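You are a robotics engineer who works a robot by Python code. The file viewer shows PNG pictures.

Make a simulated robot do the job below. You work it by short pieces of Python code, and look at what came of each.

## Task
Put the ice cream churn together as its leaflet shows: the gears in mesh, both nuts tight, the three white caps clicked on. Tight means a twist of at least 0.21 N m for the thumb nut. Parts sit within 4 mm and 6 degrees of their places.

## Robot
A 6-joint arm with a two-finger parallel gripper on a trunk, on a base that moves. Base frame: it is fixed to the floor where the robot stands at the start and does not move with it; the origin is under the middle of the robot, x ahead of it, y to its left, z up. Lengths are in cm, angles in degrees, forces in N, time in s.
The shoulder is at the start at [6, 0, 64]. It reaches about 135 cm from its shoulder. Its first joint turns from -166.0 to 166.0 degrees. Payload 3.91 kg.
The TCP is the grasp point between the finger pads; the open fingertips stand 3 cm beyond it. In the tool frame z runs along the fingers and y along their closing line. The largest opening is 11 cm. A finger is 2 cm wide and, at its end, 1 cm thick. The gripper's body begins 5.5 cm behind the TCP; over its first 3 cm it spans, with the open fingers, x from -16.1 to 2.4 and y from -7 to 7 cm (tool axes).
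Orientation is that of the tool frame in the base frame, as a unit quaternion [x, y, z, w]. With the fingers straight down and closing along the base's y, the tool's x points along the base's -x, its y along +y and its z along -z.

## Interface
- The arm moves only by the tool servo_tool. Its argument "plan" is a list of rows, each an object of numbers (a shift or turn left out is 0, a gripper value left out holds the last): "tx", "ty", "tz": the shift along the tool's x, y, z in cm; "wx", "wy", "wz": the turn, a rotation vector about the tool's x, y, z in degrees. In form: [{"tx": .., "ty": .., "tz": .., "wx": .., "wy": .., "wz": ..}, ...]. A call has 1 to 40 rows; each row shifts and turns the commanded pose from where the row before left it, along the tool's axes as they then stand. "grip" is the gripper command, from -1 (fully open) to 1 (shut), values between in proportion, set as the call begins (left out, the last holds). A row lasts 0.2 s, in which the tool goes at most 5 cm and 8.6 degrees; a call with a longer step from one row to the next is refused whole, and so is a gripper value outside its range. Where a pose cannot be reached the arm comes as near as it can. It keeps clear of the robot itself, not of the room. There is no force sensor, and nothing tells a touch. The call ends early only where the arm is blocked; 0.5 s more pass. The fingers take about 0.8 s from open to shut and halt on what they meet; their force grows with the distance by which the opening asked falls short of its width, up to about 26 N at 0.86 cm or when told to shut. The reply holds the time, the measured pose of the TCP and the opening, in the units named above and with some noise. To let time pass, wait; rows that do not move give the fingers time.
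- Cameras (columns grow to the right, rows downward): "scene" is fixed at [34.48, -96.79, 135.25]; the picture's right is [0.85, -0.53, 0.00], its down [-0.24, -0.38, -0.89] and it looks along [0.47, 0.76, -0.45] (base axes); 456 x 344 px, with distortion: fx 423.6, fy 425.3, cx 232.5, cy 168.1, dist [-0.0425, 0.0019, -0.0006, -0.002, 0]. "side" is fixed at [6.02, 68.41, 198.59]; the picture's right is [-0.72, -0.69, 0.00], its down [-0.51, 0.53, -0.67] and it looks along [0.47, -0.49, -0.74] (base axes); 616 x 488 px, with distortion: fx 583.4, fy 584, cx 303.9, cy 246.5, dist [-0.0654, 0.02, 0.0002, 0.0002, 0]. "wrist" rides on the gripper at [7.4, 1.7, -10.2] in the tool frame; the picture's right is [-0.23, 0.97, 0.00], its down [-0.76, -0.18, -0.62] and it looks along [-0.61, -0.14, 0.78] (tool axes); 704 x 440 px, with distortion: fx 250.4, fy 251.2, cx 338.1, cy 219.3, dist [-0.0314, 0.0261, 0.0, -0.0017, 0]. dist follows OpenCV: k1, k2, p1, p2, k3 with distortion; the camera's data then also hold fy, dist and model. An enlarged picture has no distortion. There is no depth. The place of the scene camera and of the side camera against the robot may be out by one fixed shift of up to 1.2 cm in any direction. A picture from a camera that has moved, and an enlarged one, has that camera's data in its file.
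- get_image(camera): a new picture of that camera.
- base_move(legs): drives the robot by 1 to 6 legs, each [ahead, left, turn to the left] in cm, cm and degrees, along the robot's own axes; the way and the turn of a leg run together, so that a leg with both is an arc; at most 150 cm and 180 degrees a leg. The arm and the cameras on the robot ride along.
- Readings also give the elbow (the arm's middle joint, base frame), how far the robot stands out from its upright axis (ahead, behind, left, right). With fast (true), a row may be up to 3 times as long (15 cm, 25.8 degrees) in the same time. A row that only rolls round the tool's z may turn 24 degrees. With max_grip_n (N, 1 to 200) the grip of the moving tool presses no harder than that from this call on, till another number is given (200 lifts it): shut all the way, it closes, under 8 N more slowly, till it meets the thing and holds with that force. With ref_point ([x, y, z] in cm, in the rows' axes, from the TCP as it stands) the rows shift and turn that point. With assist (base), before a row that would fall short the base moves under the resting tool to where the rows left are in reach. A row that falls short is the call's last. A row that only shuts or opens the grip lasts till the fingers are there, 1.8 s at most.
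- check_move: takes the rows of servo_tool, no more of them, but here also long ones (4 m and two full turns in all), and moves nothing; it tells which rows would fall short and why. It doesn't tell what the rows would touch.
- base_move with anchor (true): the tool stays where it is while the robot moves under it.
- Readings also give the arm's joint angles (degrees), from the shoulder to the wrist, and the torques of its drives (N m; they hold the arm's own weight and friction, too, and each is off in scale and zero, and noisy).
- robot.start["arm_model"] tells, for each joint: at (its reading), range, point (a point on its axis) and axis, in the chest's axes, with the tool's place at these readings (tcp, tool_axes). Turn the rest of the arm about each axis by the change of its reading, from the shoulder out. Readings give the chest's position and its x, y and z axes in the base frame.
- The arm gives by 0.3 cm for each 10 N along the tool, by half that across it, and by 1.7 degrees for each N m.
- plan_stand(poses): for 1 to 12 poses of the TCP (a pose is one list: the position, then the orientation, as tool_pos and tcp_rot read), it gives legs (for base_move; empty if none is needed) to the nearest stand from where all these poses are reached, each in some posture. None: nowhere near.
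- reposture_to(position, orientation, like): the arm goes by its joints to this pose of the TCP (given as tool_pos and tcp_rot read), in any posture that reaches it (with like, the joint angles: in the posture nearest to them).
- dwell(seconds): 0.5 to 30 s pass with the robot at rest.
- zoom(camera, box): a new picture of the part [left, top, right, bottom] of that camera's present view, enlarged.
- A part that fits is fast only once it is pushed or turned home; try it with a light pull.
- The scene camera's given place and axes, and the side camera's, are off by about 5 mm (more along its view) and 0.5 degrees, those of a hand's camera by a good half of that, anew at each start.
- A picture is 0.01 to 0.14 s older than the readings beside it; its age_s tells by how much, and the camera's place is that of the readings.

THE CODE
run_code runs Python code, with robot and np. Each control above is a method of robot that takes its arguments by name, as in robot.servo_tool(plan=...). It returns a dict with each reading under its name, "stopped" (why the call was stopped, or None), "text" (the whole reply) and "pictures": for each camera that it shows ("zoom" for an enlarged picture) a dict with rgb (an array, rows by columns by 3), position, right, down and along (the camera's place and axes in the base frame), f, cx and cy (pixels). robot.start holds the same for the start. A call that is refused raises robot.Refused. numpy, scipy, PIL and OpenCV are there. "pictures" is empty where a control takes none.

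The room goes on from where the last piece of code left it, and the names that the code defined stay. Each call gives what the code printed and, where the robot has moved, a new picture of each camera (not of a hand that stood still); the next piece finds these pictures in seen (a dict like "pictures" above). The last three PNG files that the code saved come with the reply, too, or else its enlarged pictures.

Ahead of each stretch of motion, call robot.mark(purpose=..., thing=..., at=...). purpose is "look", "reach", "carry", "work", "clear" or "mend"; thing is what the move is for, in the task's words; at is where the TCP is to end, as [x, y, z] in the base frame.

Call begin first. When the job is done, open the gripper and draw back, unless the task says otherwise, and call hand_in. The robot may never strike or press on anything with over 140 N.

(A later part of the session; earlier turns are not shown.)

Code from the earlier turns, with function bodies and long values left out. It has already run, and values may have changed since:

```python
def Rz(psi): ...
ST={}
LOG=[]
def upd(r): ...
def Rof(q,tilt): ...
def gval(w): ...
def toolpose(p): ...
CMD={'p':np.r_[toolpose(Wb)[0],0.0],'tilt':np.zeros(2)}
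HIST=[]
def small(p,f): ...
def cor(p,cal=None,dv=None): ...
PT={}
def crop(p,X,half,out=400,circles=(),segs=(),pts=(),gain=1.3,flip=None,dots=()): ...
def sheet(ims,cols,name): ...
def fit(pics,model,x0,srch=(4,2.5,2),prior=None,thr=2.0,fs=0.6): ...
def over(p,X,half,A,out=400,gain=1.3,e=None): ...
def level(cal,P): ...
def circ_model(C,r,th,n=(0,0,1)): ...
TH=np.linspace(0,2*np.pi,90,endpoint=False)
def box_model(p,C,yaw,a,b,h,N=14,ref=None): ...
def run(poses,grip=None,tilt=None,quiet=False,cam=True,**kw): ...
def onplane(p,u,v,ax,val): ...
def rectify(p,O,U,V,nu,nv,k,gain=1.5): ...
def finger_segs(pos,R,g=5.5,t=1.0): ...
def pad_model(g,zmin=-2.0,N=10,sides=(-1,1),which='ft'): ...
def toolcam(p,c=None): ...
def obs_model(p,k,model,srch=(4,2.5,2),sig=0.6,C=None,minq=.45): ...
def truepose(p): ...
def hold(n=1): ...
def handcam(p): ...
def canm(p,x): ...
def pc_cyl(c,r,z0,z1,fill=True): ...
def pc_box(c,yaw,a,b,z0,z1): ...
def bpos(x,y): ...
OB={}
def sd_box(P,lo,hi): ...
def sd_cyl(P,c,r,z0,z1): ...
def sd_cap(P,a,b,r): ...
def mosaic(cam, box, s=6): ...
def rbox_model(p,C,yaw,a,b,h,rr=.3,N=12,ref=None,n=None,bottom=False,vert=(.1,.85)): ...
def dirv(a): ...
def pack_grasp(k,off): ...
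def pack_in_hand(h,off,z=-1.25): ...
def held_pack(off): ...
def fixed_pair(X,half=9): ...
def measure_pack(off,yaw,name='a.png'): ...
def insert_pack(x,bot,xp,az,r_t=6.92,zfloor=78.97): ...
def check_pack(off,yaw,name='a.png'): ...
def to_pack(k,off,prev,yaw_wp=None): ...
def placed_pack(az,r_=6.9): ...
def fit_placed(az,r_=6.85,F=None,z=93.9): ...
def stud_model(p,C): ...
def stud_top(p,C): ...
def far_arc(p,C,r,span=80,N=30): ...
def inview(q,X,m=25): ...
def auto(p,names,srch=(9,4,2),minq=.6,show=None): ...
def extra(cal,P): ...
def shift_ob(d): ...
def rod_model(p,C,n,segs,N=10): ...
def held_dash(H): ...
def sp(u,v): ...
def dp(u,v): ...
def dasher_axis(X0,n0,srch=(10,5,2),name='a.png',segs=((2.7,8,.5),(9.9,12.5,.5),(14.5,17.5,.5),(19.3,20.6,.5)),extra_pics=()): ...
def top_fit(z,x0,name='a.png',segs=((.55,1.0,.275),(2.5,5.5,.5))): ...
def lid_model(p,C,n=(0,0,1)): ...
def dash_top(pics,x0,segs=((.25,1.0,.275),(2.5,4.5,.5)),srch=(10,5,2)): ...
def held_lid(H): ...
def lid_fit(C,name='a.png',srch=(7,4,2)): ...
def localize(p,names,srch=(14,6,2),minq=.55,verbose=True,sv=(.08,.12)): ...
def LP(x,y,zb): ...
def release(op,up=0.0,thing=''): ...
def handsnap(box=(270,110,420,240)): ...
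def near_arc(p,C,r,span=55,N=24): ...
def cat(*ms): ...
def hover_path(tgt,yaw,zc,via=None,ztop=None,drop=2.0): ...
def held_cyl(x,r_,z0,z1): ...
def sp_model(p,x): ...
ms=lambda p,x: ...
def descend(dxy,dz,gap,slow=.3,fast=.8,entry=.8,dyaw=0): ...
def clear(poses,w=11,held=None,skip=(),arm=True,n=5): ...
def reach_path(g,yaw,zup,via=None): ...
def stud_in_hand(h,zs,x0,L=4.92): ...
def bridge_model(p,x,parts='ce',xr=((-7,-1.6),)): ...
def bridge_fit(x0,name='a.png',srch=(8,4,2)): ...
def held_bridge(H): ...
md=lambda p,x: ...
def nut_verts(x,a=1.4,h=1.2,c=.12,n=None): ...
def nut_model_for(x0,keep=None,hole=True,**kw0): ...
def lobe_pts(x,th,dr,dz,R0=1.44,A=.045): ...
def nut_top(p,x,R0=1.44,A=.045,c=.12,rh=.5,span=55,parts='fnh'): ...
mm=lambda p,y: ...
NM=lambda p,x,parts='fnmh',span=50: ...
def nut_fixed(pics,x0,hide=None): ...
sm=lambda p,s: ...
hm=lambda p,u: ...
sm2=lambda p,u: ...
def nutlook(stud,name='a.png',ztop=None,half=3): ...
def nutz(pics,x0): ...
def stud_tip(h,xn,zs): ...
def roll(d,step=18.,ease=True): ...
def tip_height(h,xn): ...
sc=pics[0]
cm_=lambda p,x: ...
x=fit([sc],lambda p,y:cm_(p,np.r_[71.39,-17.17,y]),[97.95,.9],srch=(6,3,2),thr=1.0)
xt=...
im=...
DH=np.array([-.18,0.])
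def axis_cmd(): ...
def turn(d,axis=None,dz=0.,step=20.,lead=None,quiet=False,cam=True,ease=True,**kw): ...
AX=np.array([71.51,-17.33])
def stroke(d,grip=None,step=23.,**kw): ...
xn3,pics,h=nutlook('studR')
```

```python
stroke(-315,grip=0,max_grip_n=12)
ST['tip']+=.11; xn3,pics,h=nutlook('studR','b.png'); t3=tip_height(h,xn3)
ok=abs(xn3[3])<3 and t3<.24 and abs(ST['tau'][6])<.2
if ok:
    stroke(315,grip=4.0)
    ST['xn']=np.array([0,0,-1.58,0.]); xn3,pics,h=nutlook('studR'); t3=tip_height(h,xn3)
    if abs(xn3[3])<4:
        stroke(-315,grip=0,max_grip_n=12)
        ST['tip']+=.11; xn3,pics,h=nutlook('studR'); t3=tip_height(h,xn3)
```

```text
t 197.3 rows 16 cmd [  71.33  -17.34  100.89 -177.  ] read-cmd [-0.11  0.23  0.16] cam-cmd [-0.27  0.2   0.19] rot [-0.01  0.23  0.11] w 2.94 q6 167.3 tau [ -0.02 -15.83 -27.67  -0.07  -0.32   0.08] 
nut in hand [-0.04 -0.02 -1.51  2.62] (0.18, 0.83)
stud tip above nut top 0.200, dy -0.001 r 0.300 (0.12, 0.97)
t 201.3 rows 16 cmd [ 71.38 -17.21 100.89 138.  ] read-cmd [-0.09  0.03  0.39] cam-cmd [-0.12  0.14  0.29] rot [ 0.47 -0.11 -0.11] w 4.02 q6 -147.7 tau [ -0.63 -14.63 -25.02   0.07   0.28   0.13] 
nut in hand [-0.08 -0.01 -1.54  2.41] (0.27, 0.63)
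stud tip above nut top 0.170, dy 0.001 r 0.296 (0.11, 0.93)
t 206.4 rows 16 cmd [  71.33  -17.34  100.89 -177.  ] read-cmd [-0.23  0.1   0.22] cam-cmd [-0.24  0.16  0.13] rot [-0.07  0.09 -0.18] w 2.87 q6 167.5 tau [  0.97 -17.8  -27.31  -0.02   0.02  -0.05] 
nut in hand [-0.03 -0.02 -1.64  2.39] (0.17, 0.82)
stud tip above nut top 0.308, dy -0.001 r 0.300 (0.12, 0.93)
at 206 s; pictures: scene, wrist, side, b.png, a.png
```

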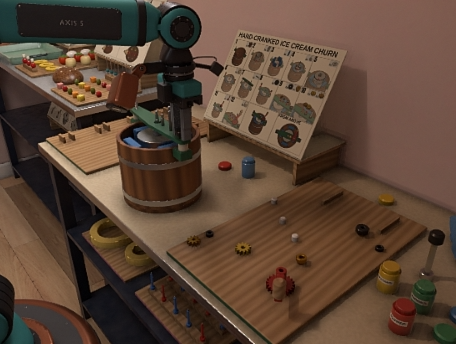

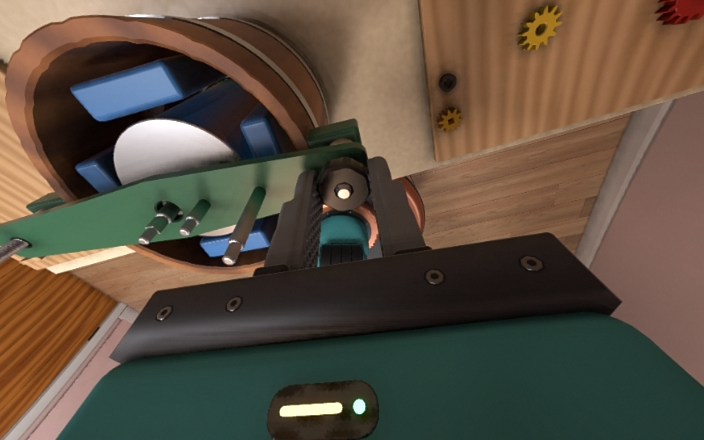

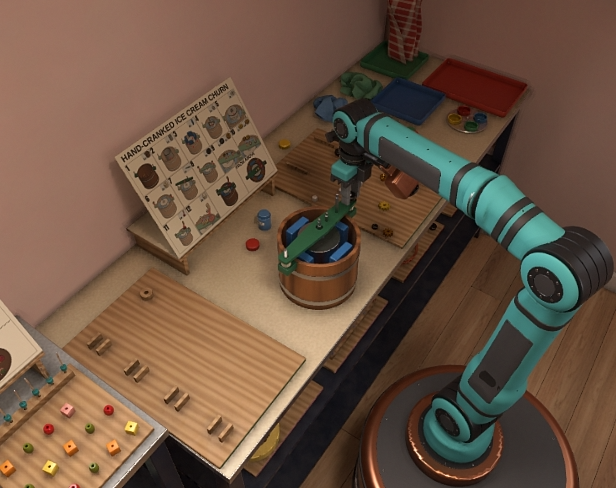

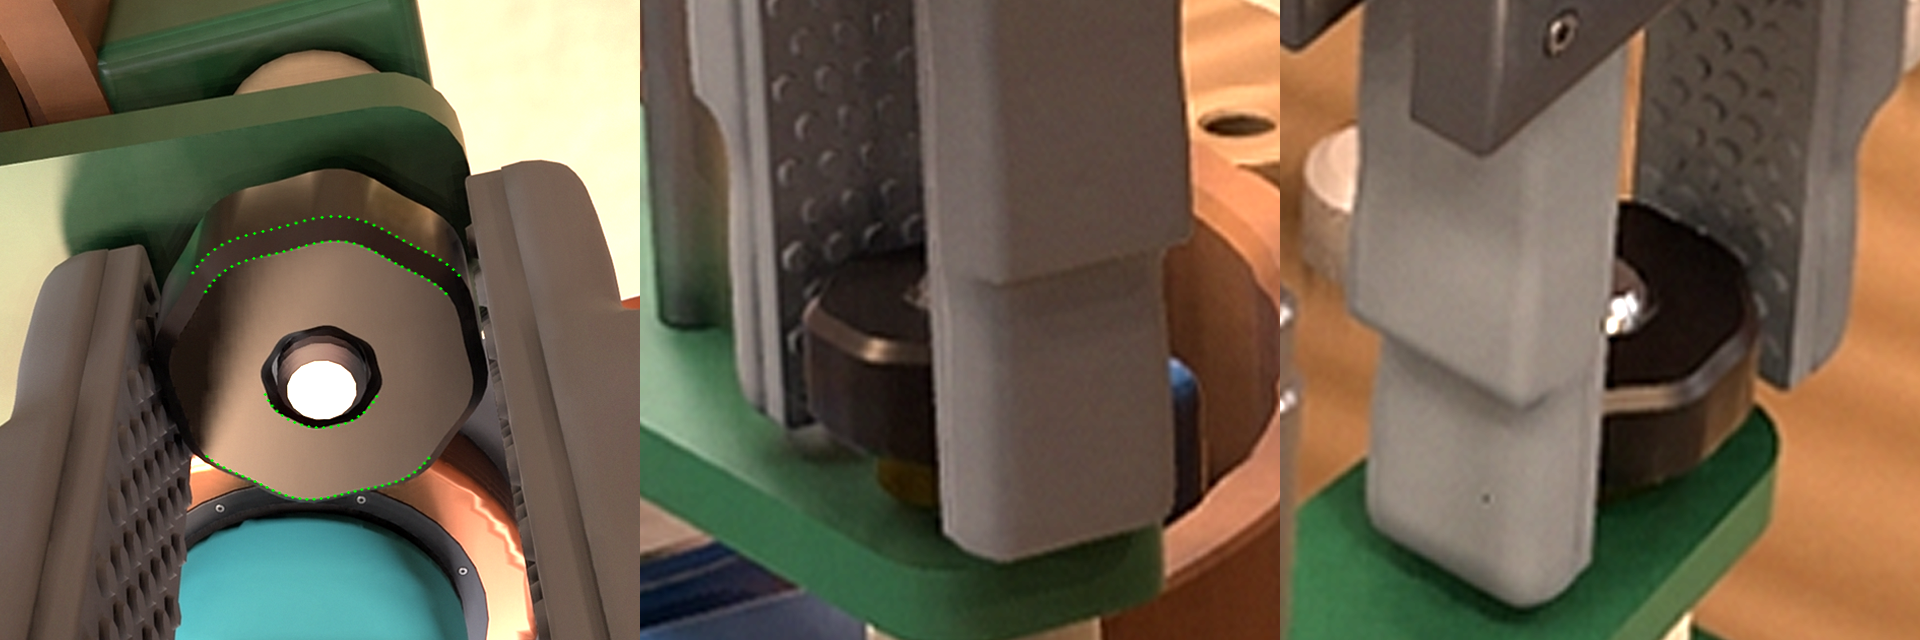

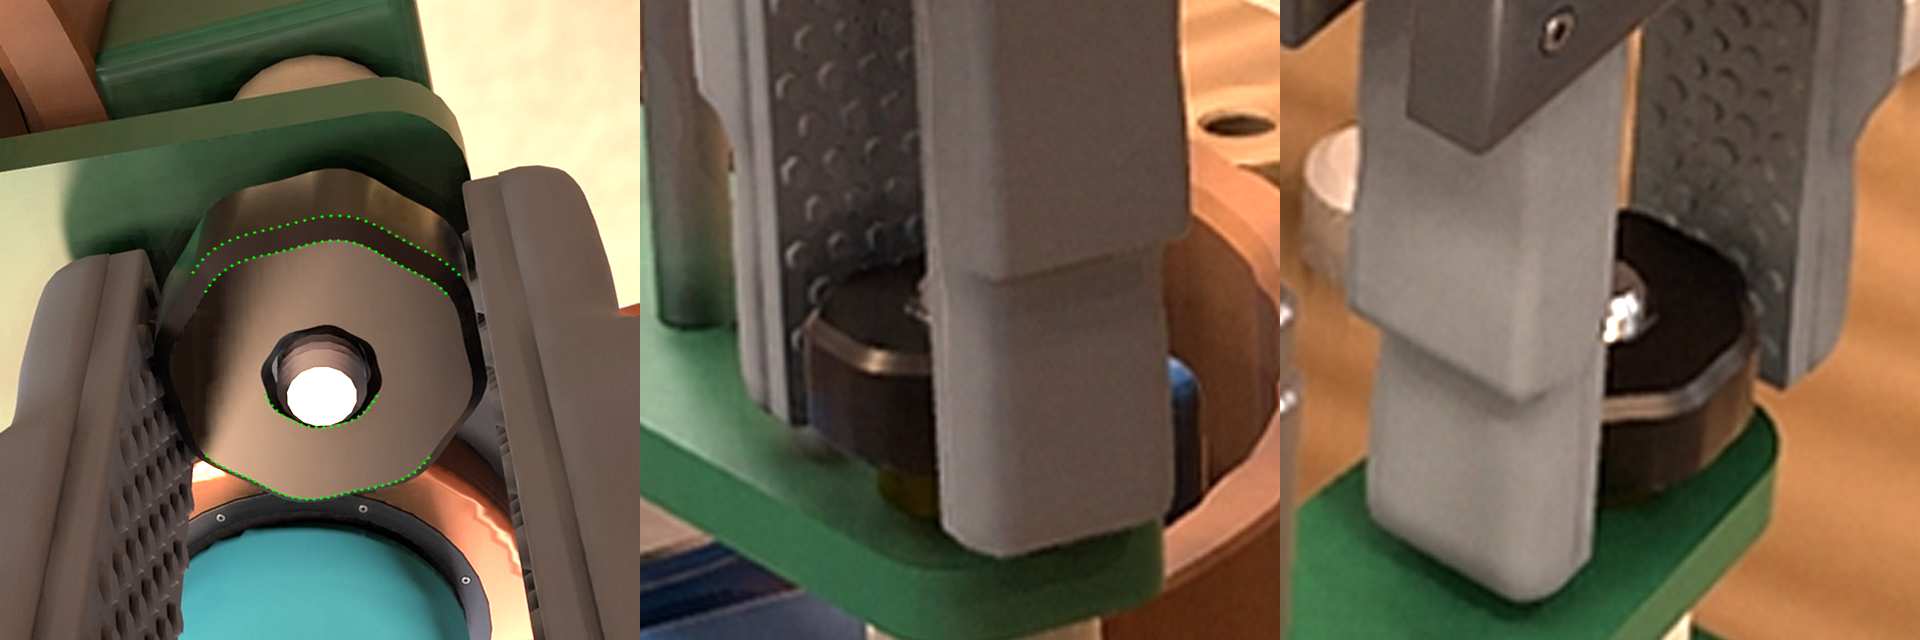

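```python
stroke(317.5,grip=4.0)
ST['xn']=np.array([0,0,-1.66,0.]); xn3,pics,h=nutlook('studR'); t3=tip_height(h,xn3)
if abs(xn3[3])<4:
    stroke(-240,grip=0,max_grip_n=12)
    ST['tip']+=.08; xn3,pics,h=nutlook('studR'); t3=tip_height(h,xn3)
```

```text
t 210.5 rows 16 cmd [ 71.37 -17.22 100.89 140.5 ] read-cmd [-0.18  0.07  0.41] cam-cmd [-0.28  0.1   0.54] rot [ 0.1   0.04 -0.14] w 3.95 q6 -150.1 tau [ -0.68 -14.56 -25.12   0.05   0.31   0.07] 
nut in hand [-0.   -0.08 -1.66 -0.2 ] (0.39, 0.58)
stud tip above nut top 0.278, dy -0.001 r 0.297 (0.09, 0.93)
t 214.3 rows 13 cmd [ 71.48 -17.51 100.89 -99.5 ] read-cmd [-0.2   0.17  0.48] cam-cmd [-0.25  0.05  0.36] rot [ 0.04 -0.11 -0.  ] w 2.85 q6 89.5 tau [ -0.99 -14.39 -25.4   -0.16  -0.59   0.15] 
nut in hand [ 0.07 -0.06 -1.82 13.07] (0.47, 0.17)
stud tip above nut top 0.207, dy 0.075 r 0.306 (0.16, 0.1)
at 214 s; pictures: scene, wrist, side, a.png
```

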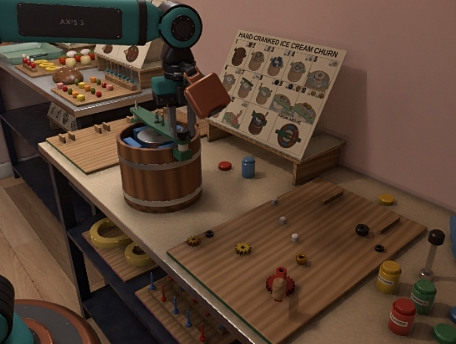

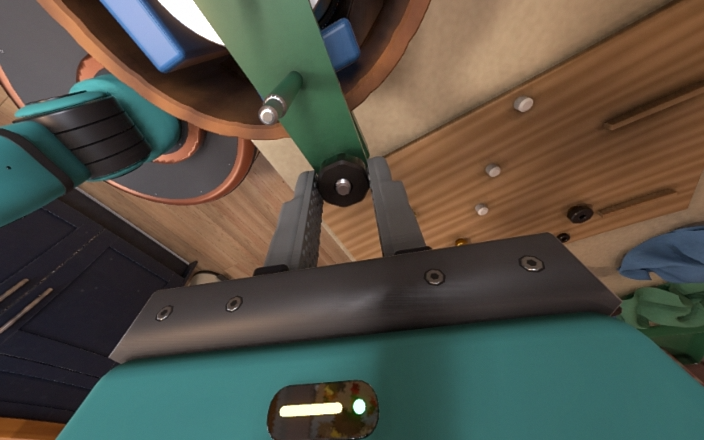

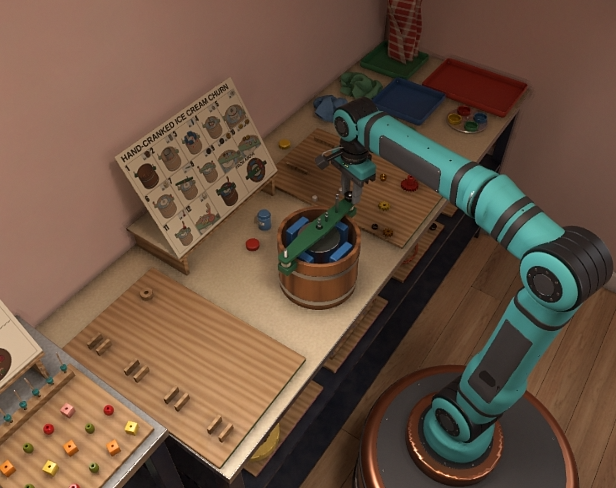

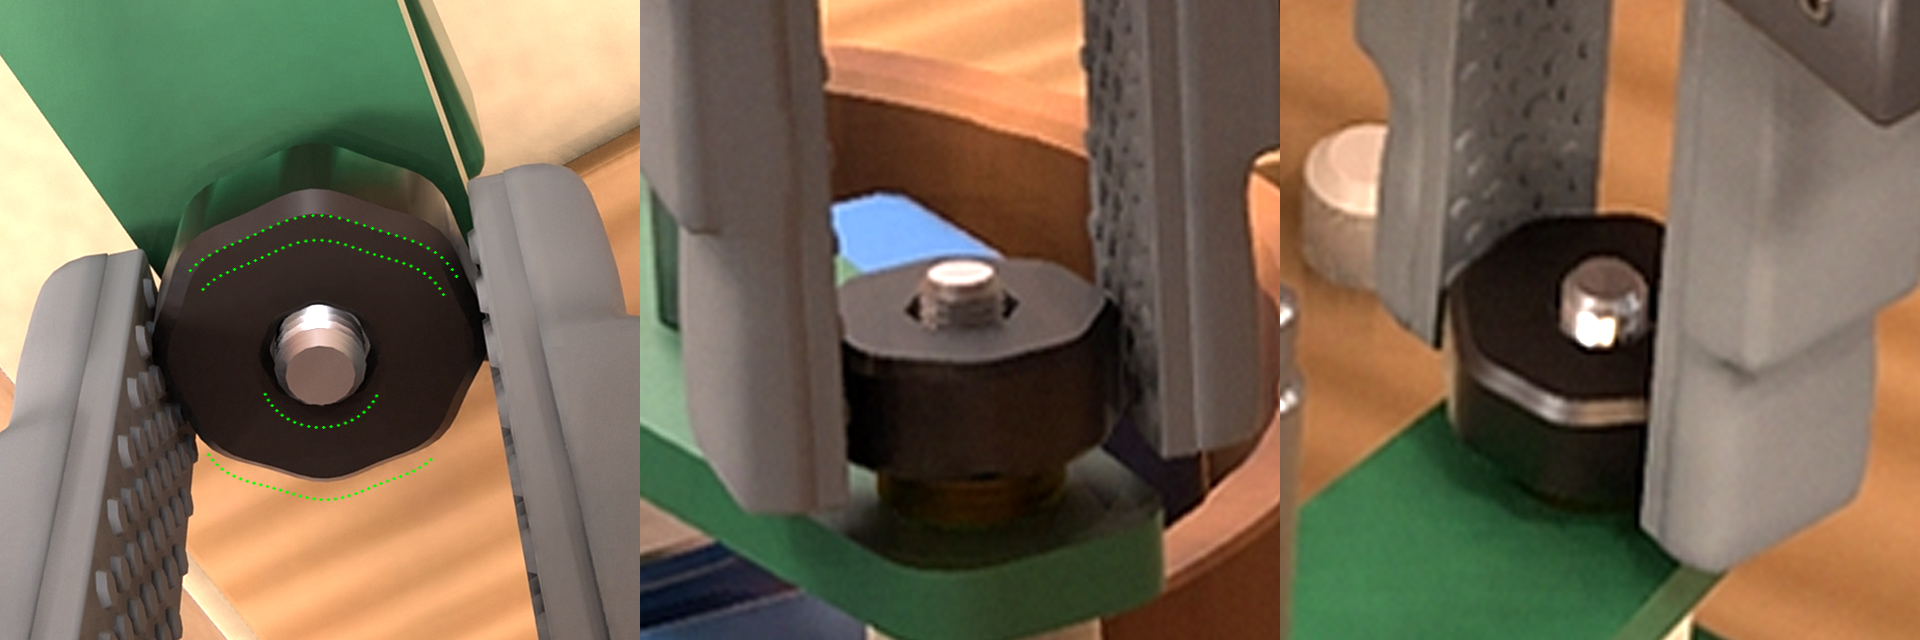

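```python
def nutfit(h,z0,tip0):
    best=None
    for dx in(-.25,-.1,0.05):
        for a in(0,11,22,33):
            x=fit([h],NM,np.array([dx,-.02,z0,a]),srch=(8,4,2),thr=1.0,prior=lambda y:np.array([(y[2]-z0)/.08]))
            if best is None or fit.q[1]>best[1][1]: best=(x,fit.q)
    x=best[0]; x[3]=(x[3]+10)%45-10; print('nut in hand',x,best[1]); ST['tip']=tip0; ST['xn']=x; return x,tip_height(h,x)
xn3,t4=nutfit(h,-1.75,.37)
sc=pics[0]
xt=fit([sc],lambda p,y:nut_top(p,np.r_[71.39,-17.17,y[0],y[1]],1.47,.03,.15,.53,35,'fnm'),[99.42,-99.5+xn3[3]],srch=(6,3,2),thr=1.0); print('nut top',xt,fit.q)
im=over(sc,np.r_[71.39,-17.17,98.6],2.0,np.vstack([near_arc(sc,np.r_[71.39,-17.17,97.56],.9,60,30)[0],nut_top(sc,np.r_[71.39,-17.17,xt],1.47,.03,.15,.53,35,'fnm')[0]]),900,3.6)
sheet([im,over(h,xn3[:3],2.2,NM(h,xn3)[0],900,2.2)],2,'a.png')
for e in HIST[-9:]: print(e['cmd'][3],(e['R']*Rof(e['cmd'],e['tilt']).inv()).as_rotvec(degrees=True),e['e'],e['tau'][6],e['w'])
```

```text
nut in hand [-0.14 -0.02 -1.88 12.97] (0.19, 0.81)
stud tip above nut top 0.354, dy -0.001 r 0.299 (0.1, 0.77)
nut top [ 99.43 -86.12] (0.14, 0.73)
157.0 [ 0.09 -0.14 -0.18] [ 0.1   0.01 -0.09] 0.01 2.82
37.0 [ 0.04 -0.11 -0.17] [ 0.04 -0.17 -0.23] 0.05 2.82
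-177.0 [0.11 0.   0.09] [ 0.1  -0.07 -0.01] -0.07 2.82
138.0 [ 0.28 -0.23 -0.31] [ 0.37 -0.16 -0.25] -0.03 4.03
-177.0 [-0.    0.11 -0.14] [-0.01  0.23  0.11] 0.08 2.94
138.0 [ 0.47 -0.06 -0.05] [ 0.47 -0.11 -0.11] 0.13 4.02
-177.0 [-0.11 -0.   -0.14] [-0.07  0.09 -0.18] -0.05 2.87
140.5 [ 0.11 -0.04 -0.12] [ 0.1   0.04 -0.14] 0.07 3.95
-99.5 [ 0.07 -0.09 -0.07] [ 0.04 -0.11 -0.  ] 0.15 2.85
at 214 s; pictures: a.png
```

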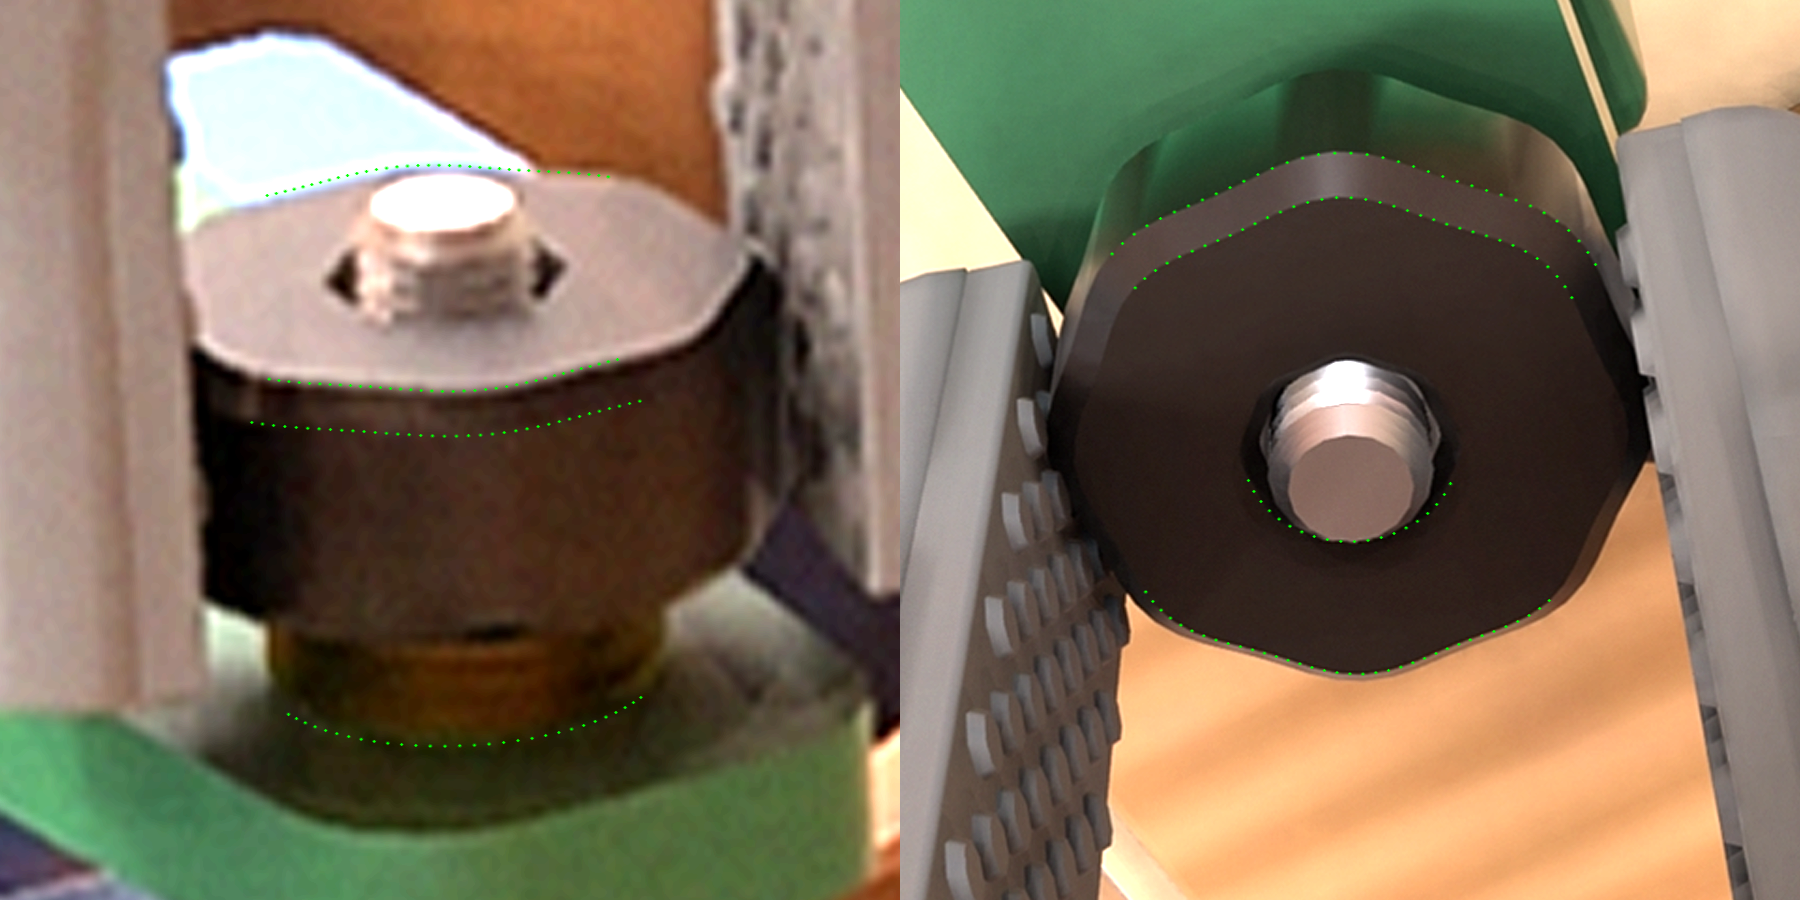

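```python
a_prev=CMD['p'][3]+xn3[3]
turn(-15,step=5,ease=False,grip=0,max_grip_n=20)
w,h=handsnap(); xn3,t4=nutfit(h,-1.78,.37); a=CMD['p'][3]+xn3[3]; print('nut turned',(a-a_prev+22.5)%45-22.5)
F=fixed_pair(PT['studR'],4); pics=[cor(p) for p in F]
sheet([over(h,xn3[:3]-[0,0,1],3.0,NM(h,xn3)[0],640,2.0)]+[crop(p,PT['studR']-[0,0,.5],3,640,gain=2.0) for p in pics],3,'a.png')
```

```text
t 215.4 cmd [  71.44  -17.49  100.89 -114.5 ] read-cmd [-0.06  0.27  0.5 ] cam-cmd [-0.21  0.08  0.35] rot [0.07 0.18 0.34] w 2.9 q6 104.2 tau [  1.22 -13.89 -25.94  -0.54  -0.75   0.2 ] 
nut in hand [-0.13 -0.01 -1.74 24.14] (0.37, 0.65)
stud tip above nut top 0.320, dy -0.001 r 0.296 (0.14, 0.9)
nut turned -3.8290003970531785
at 215 s; pictures: scene, wrist, side, a.png
```

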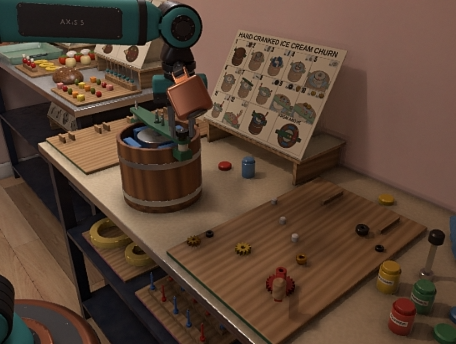

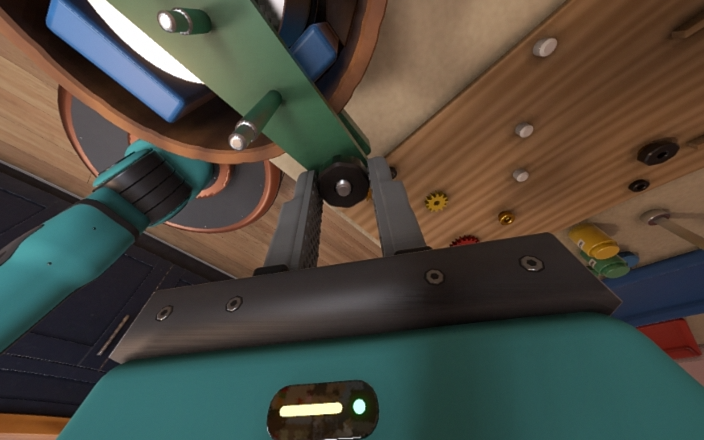

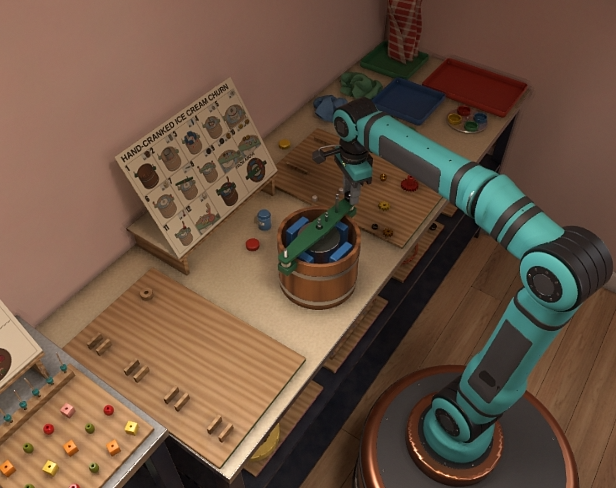

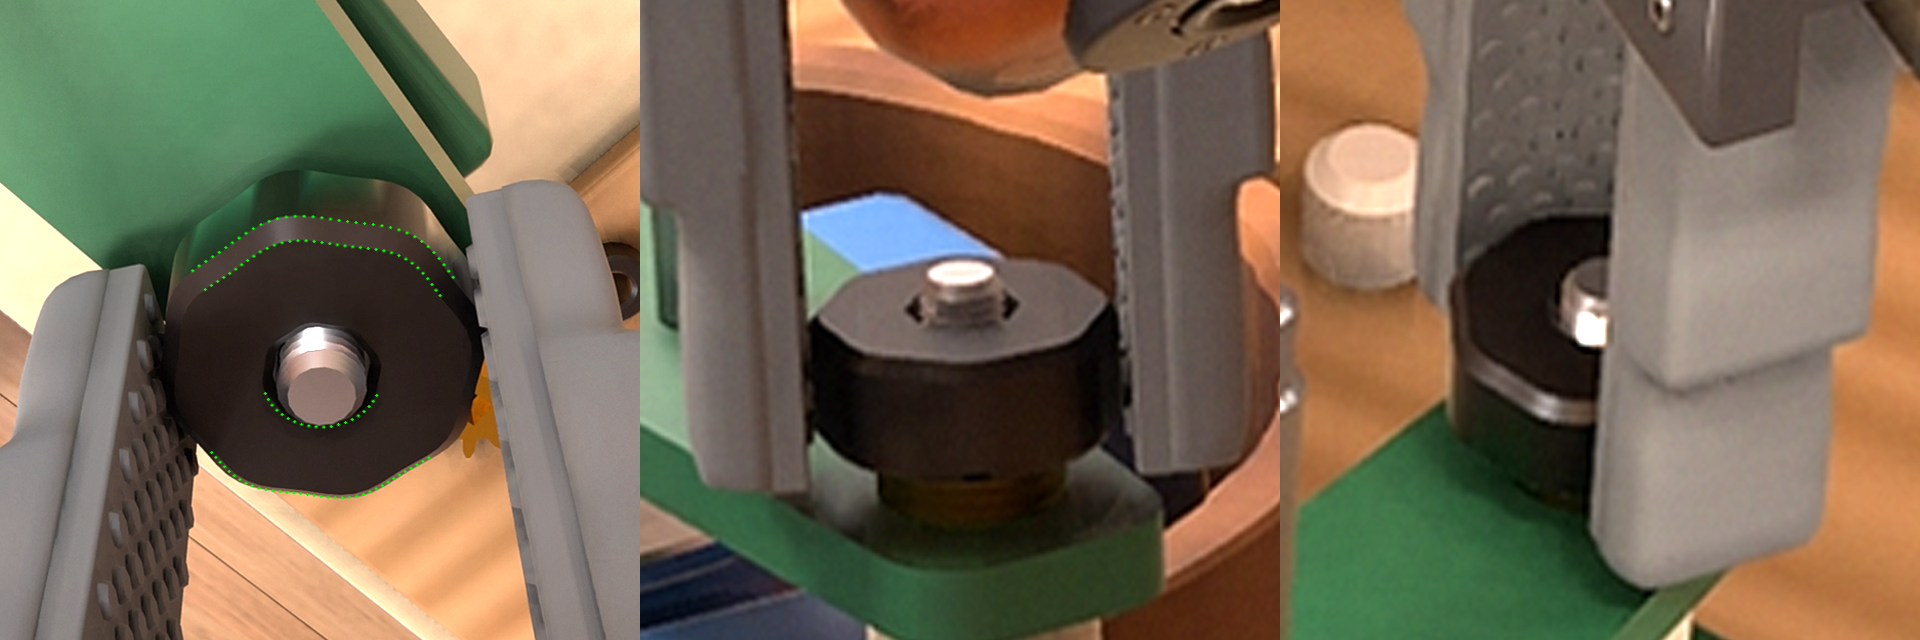

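```python
a_prev=CMD['p'][3]+xn3[3]
turn(-36,step=6,ease=False,grip=0,max_grip_n=200)
w,h=handsnap(); xn3,t4=nutfit(h,-1.78,.37); a=CMD['p'][3]+xn3[3]; print('nut turned',(a-a_prev+22.5)%45-22.5)
def yawlag(n=25):
    E=[]
    for i in range(n):
        w=robot.get_image(camera='wrist')['pictures']['wrist']; pc,Rc=toolpose(w); E.append(np.r_[pc-CMD['p'][:3],(Rc*Rof(CMD['p'],CMD['tilt']).inv()).as_rotvec(degrees=True)])
    E=np.array(E); print('mean',E.mean(0),'sd',E.std(0)); return E.mean(0)
yawlag(6)
F=fixed_pair(PT['studR'],4); pics=[cor(p) for p in F]
sheet([over(h,xn3[:3]-[0,0,1],3.0,NM(h,xn3)[0],640,2.0)]+[crop(p,PT['studR']-[0,0,.5],3,640,gain=2.0) for p in pics],3,'a.png')
```

```text
t 217.0 cmd [  71.35  -17.42  100.89 -150.5 ] read-cmd [-0.02  0.17  0.42] cam-cmd [-0.28  0.23  0.41] rot [0.26 0.19 0.38] w 2.92 q6 140.2 tau [  1.99 -13.93 -26.15  -0.68  -0.74   0.11] 
nut in hand [ 0.   -0.03 -1.87 14.15] (0.19, 0.72)
stud tip above nut top 0.354, dy -0.003 r 0.298 (0.12, 0.93)
nut turned -0.9874668851544044
mean [-0.28  0.23  0.41  0.26  0.19  0.38] sd [0. 0. 0. 0. 0. 0.]
at 217 s; pictures: scene, wrist, side, a.png
```

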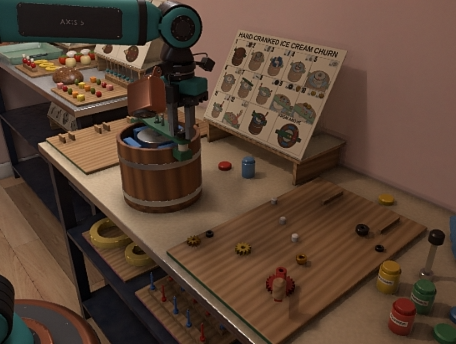

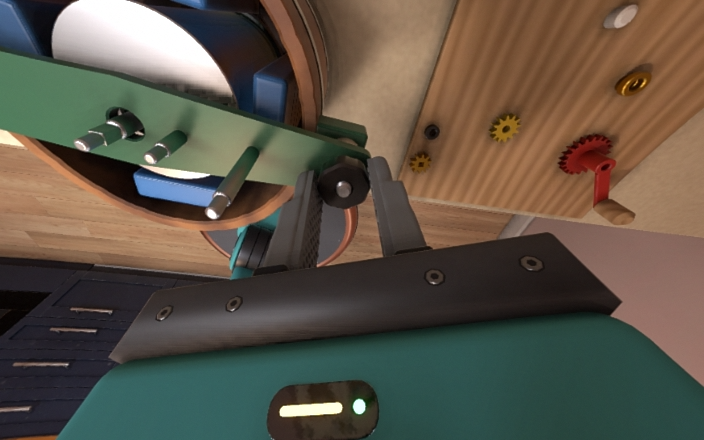

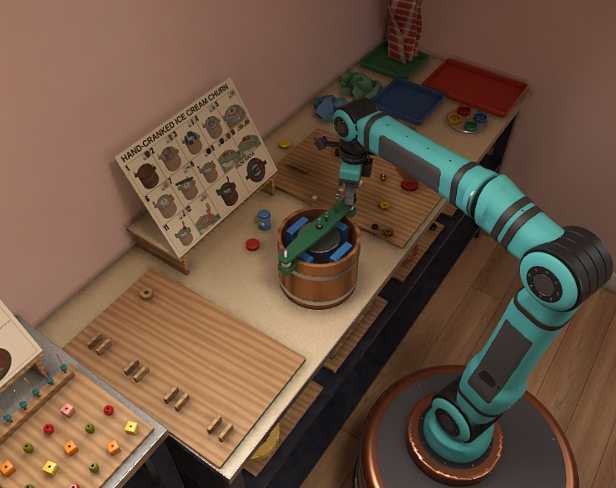

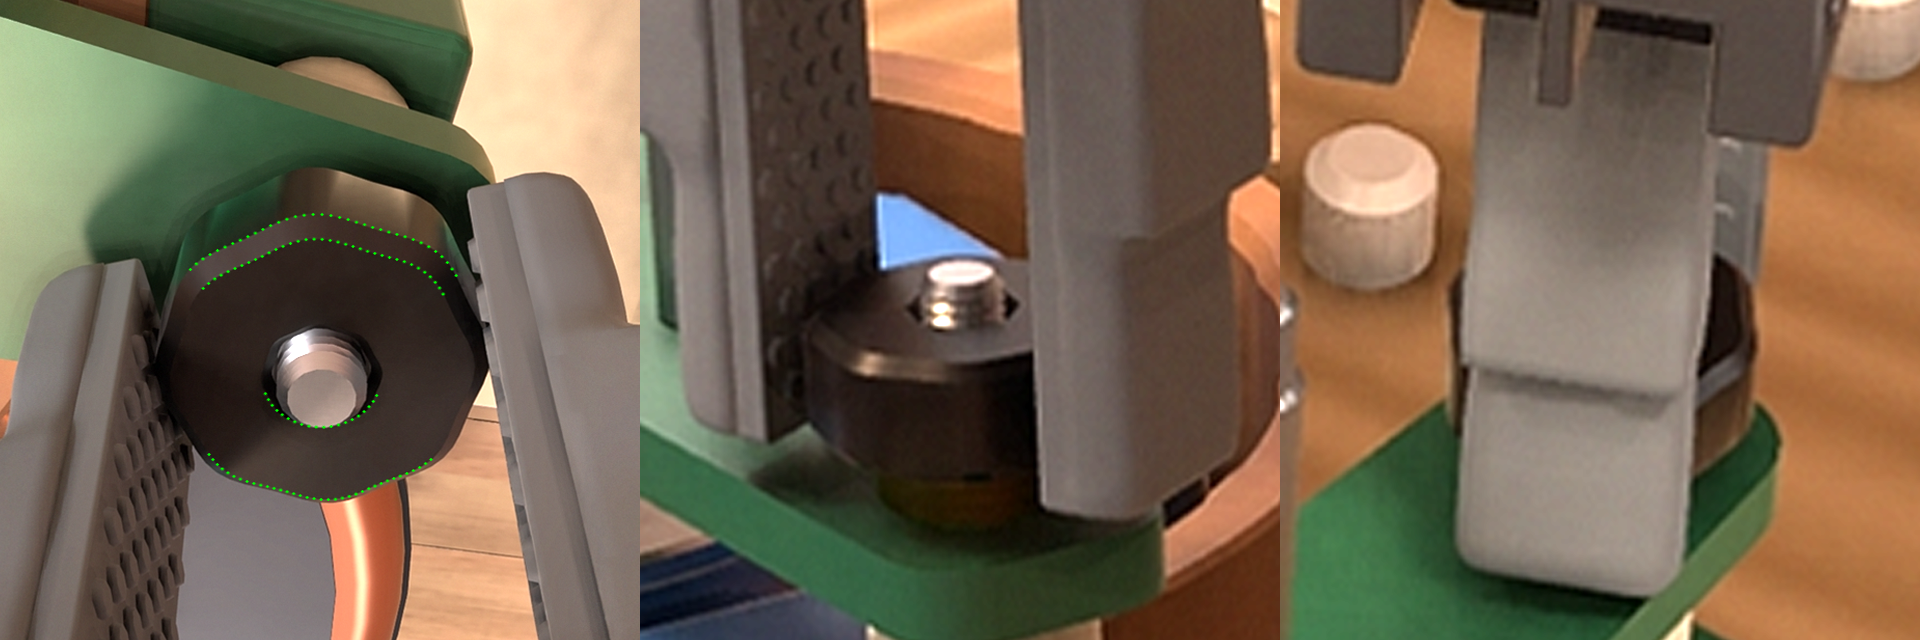

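```python
def taus(n=4):
    T=[]
    for i in range(n):
        r=robot.dwell(seconds=.5); upd(r); e=(ST['R']*Rof(CMD['p'],CMD['tilt']).inv()).as_rotvec(degrees=True)
        T.append([ST['tau'][6],e[2],ST['q'][6],ST['w'],ST['tau'][0],ST['tau'][3]]); print(round(ST['t'],1),np.round(T[-1],2))
    return np.mean(T,0)
print(taus(4))
T=np.array([l['joint torques'][6] for l in LOG[:64]]); print('free wrist torque mean, sd',T.mean(),T.std())
sc=pics[0]
xt=fit([sc],lambda p,y:nut_top(p,np.r_[71.39,-17.17,y[0],y[1]],1.47,.03,.15,.53,30,'nm'),[99.42,-90],srch=(6,3,2),thr=1.0); print('nut top',xt,fit.q)
print(ST['r']['text'])
```

```text
217.5 [  0.19   0.16 140.3    2.92   1.15 -25.69]
218.0 [  0.2    0.16 140.4    2.92   1.3  -25.32]
218.5 [  0.1    0.16 140.4    2.92   1.34 -25.49]
219.0 [  0.05   0.05 140.4    2.92   1.59 -25.51]
[  0.14   0.13 140.38   2.92   1.34 -25.5 ]
free wrist torque mean, sd 0.01578125 0.054795206436671996
nut top [ 99.43 -88.85] (0.16, 0.85)
time: 219.0
tool_pos: [71.33, -17.25, 101.31]
tcp_rot: [0.967, 0.255, -0.002, -0.003]
width: 2.92
joint angles: [9.9, -10.4, 0.0, 106.4, 0.2, 84.0, 140.4]
joint torques: [1.59, -14.56, 0.31, -25.51, -0.49, -0.77, 0.05]
elbow: [16.88, -7.73, 122.79]
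robot x, y, heading: [17.11, -8.98, 0.1]
stands out: [64.0, 30.5, 30.5, 30.5]
chest position: [23.2, -9.02, 63.98]
chest axes: [[1.0, 0.0001, -0.0019], [-0.0001, 1.0, -0.0001], [0.0019, 0.0001, 1.0]]
at 219 s; pictures: scene, wrist, side
```

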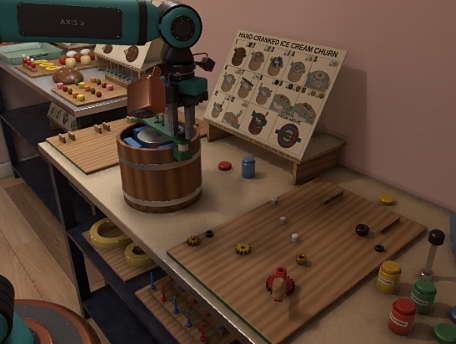

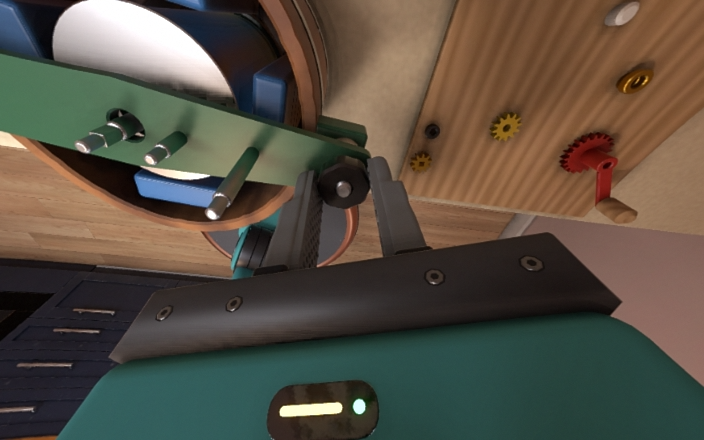

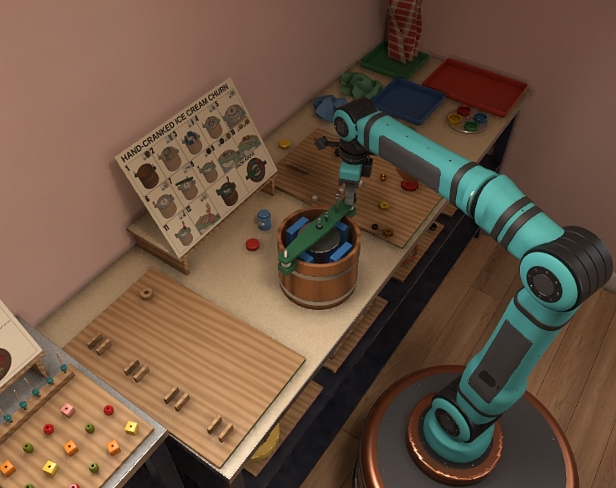

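```python
turn(14,step=7,ease=False,grip=3.7) if False else stroke(14,grip=3.7)
run(hold(),grip=0,cam=False)
turn(-4,step=2,ease=False)
w,h=handsnap(); a_prev=-150.5+14.15; xn3,t4=nutfit(h,-1.78,.37); a=CMD['p'][3]+xn3[3]; print('nut turned',(a-a_prev+22.5)%45-22.5)
print(taus(2))
F=fixed_pair(PT['studR'],4); pics=[cor(p) for p in F]
sheet([over(h,xn3[:3]-[0,0,1],3.0,NM(h,xn3)[0],640,2.0)]+[crop(p,PT['studR']-[0,0,.5],3,640,gain=2.0) for p in pics],3,'a.png')
```

```text
t 220.9 rows 3 cmd [  71.38  -17.45  100.89 -136.5 ] read-cmd [-0.13  0.11  0.17] cam-cmd [-0.13 -0.04  0.24] rot [ 0.05  0.07 -0.49] w 3.69 q6 127.0 tau [ -0.75 -15.36 -24.41  -0.09   0.01   0.11] 
t 221.4 cmd [  71.38  -17.45  100.89 -136.5 ] read-cmd [-0.16  0.14  0.17] cam-cmd None rot None w 2.85 tau [  0.79 -15.15 -24.61  -0.82  -0.44   0.17] 
t 222.3 cmd [  71.37  -17.44  100.89 -140.5 ] read-cmd [-0.1   0.06  0.33] cam-cmd [-0.29  0.15  0.19] rot [0.16 0.09 0.65] w 2.86 q6 129.9 tau [  1.   -17.16 -26.59  -0.5    0.08   0.45] 
nut in hand [-0.09 -0.03 -1.74  3.42] (0.19, 0.8)
stud tip above nut top 0.355, dy -0.001 r 0.299 (0.14, 0.97)
nut turned -0.7284881384532582
222.8 [  0.32   0.38 130.1    2.85   0.51 -26.7 ]
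223.3 [  0.48   0.27 130.2    2.85  -0.08 -27.16]
[  0.4    0.32 130.15   2.85   0.21 -26.93]
at 223 s; pictures: scene, wrist, side, a.png
```

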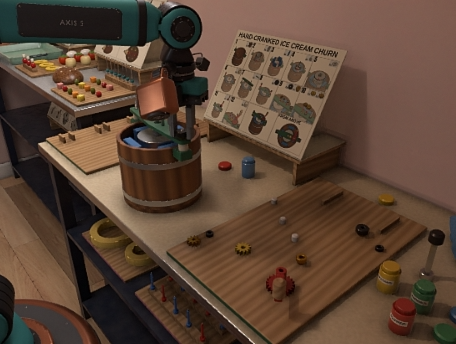

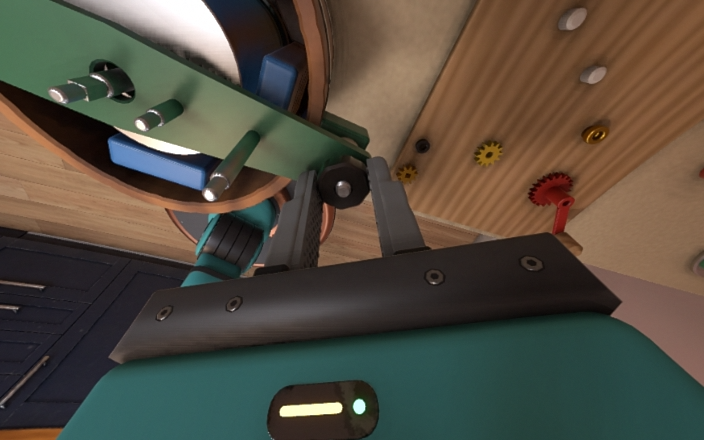

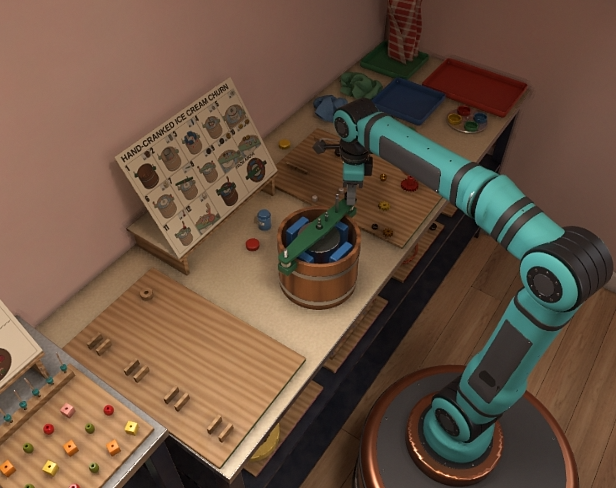

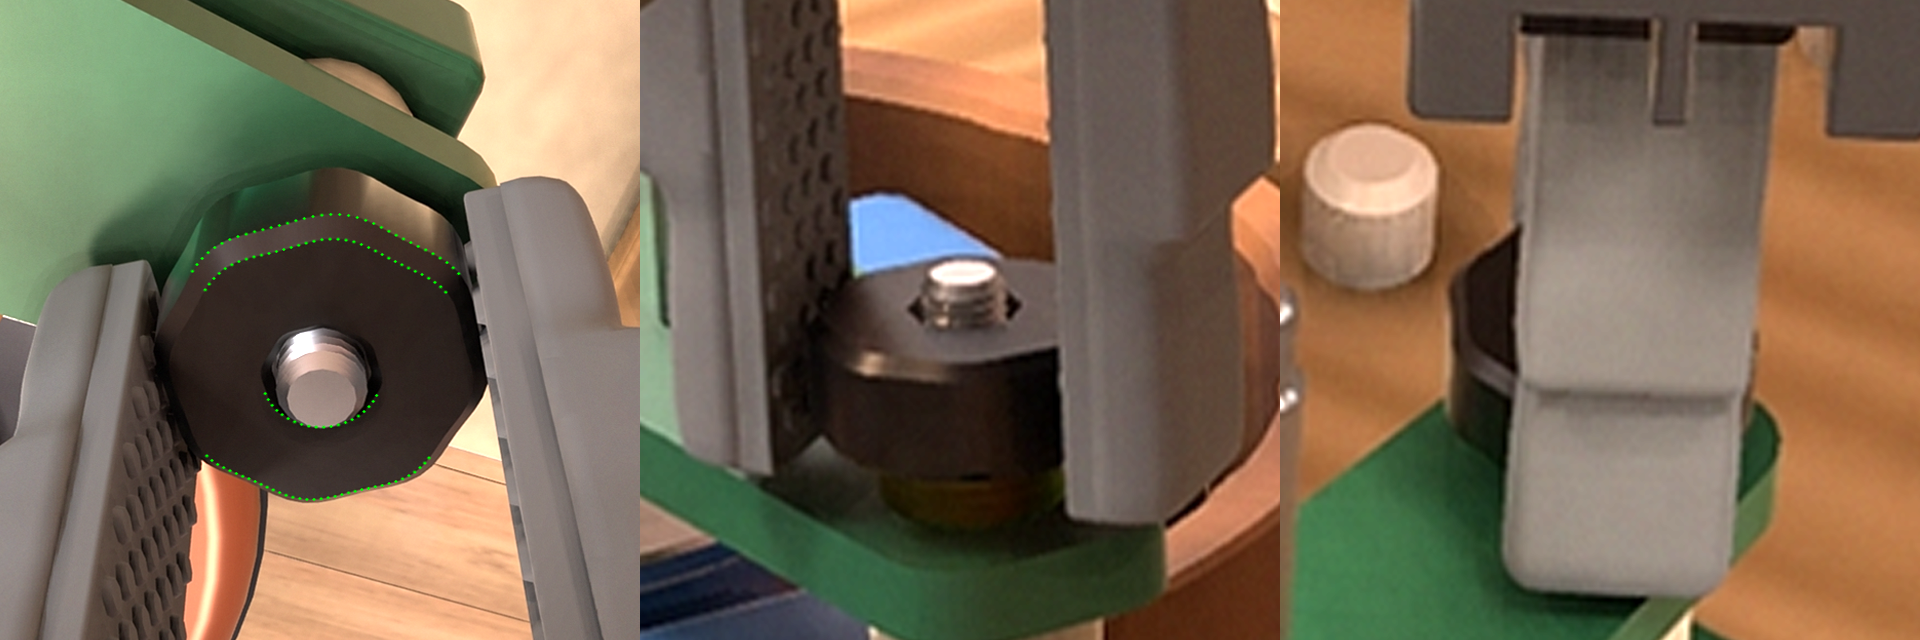

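```python
OB['nutA']=pc_cyl([71.39,-17.17],1.5,97.6,99.45)
gB=np.r_[PT['nutB'][:2],82.55]-np.array([-.17,-.03,.16])
ps=reach_path(gB,25,105.5,via=[(84,-29,103.5,-55,8)])
if clear(ps,w=4.6,skip=('nutA','studR'))>1.5:
    release(4.6,0,'thumb nut')
    robot.mark(purpose='reach',thing='second thumb nut',at=list(gB))
    run(ps)
    w,h=handsnap(); xn,_=nutfit(h,-1.72,0.)
    sheet([over(h,xn[:3]-[0,0,.5],3.5,NM(h,xn)[0],800,1.8)],1,'a.png')
```

```text
rows 29 clear: [('finger', 'bridge', 0.53, 0.0), ('finger', 'nutB', 0.73, 28.0), ('finger', 'pinL', 1.96, 0.0), ('finger', 'wB', 2.17, 29.0), ('finger', 'lugs', 3.23, 0.0)] | body/arm [('body', 'pinL', 3.3), ('body', 'jars', 6.8), ('body', 'pinS', 6.9)]
t 231.0 cmd [ 99.84 -46.73  82.39  25.  ] read-cmd [-0.24  0.1   0.2 ] cam-cmd [-0.17  0.07  0.24] rot [ 0.38 -0.15 -0.34] w 4.64 tau [  0.19 -54.63 -25.21   0.22   0.01  -0.04] 
nut in hand [ 0.08 -0.15 -1.68  0.71] (0.24, 0.81)
stud tip above nut top -0.100, dy -0.002 r 0.429 (0.54, 0.53)
at 231 s; pictures: scene, wrist, side, a.png
```

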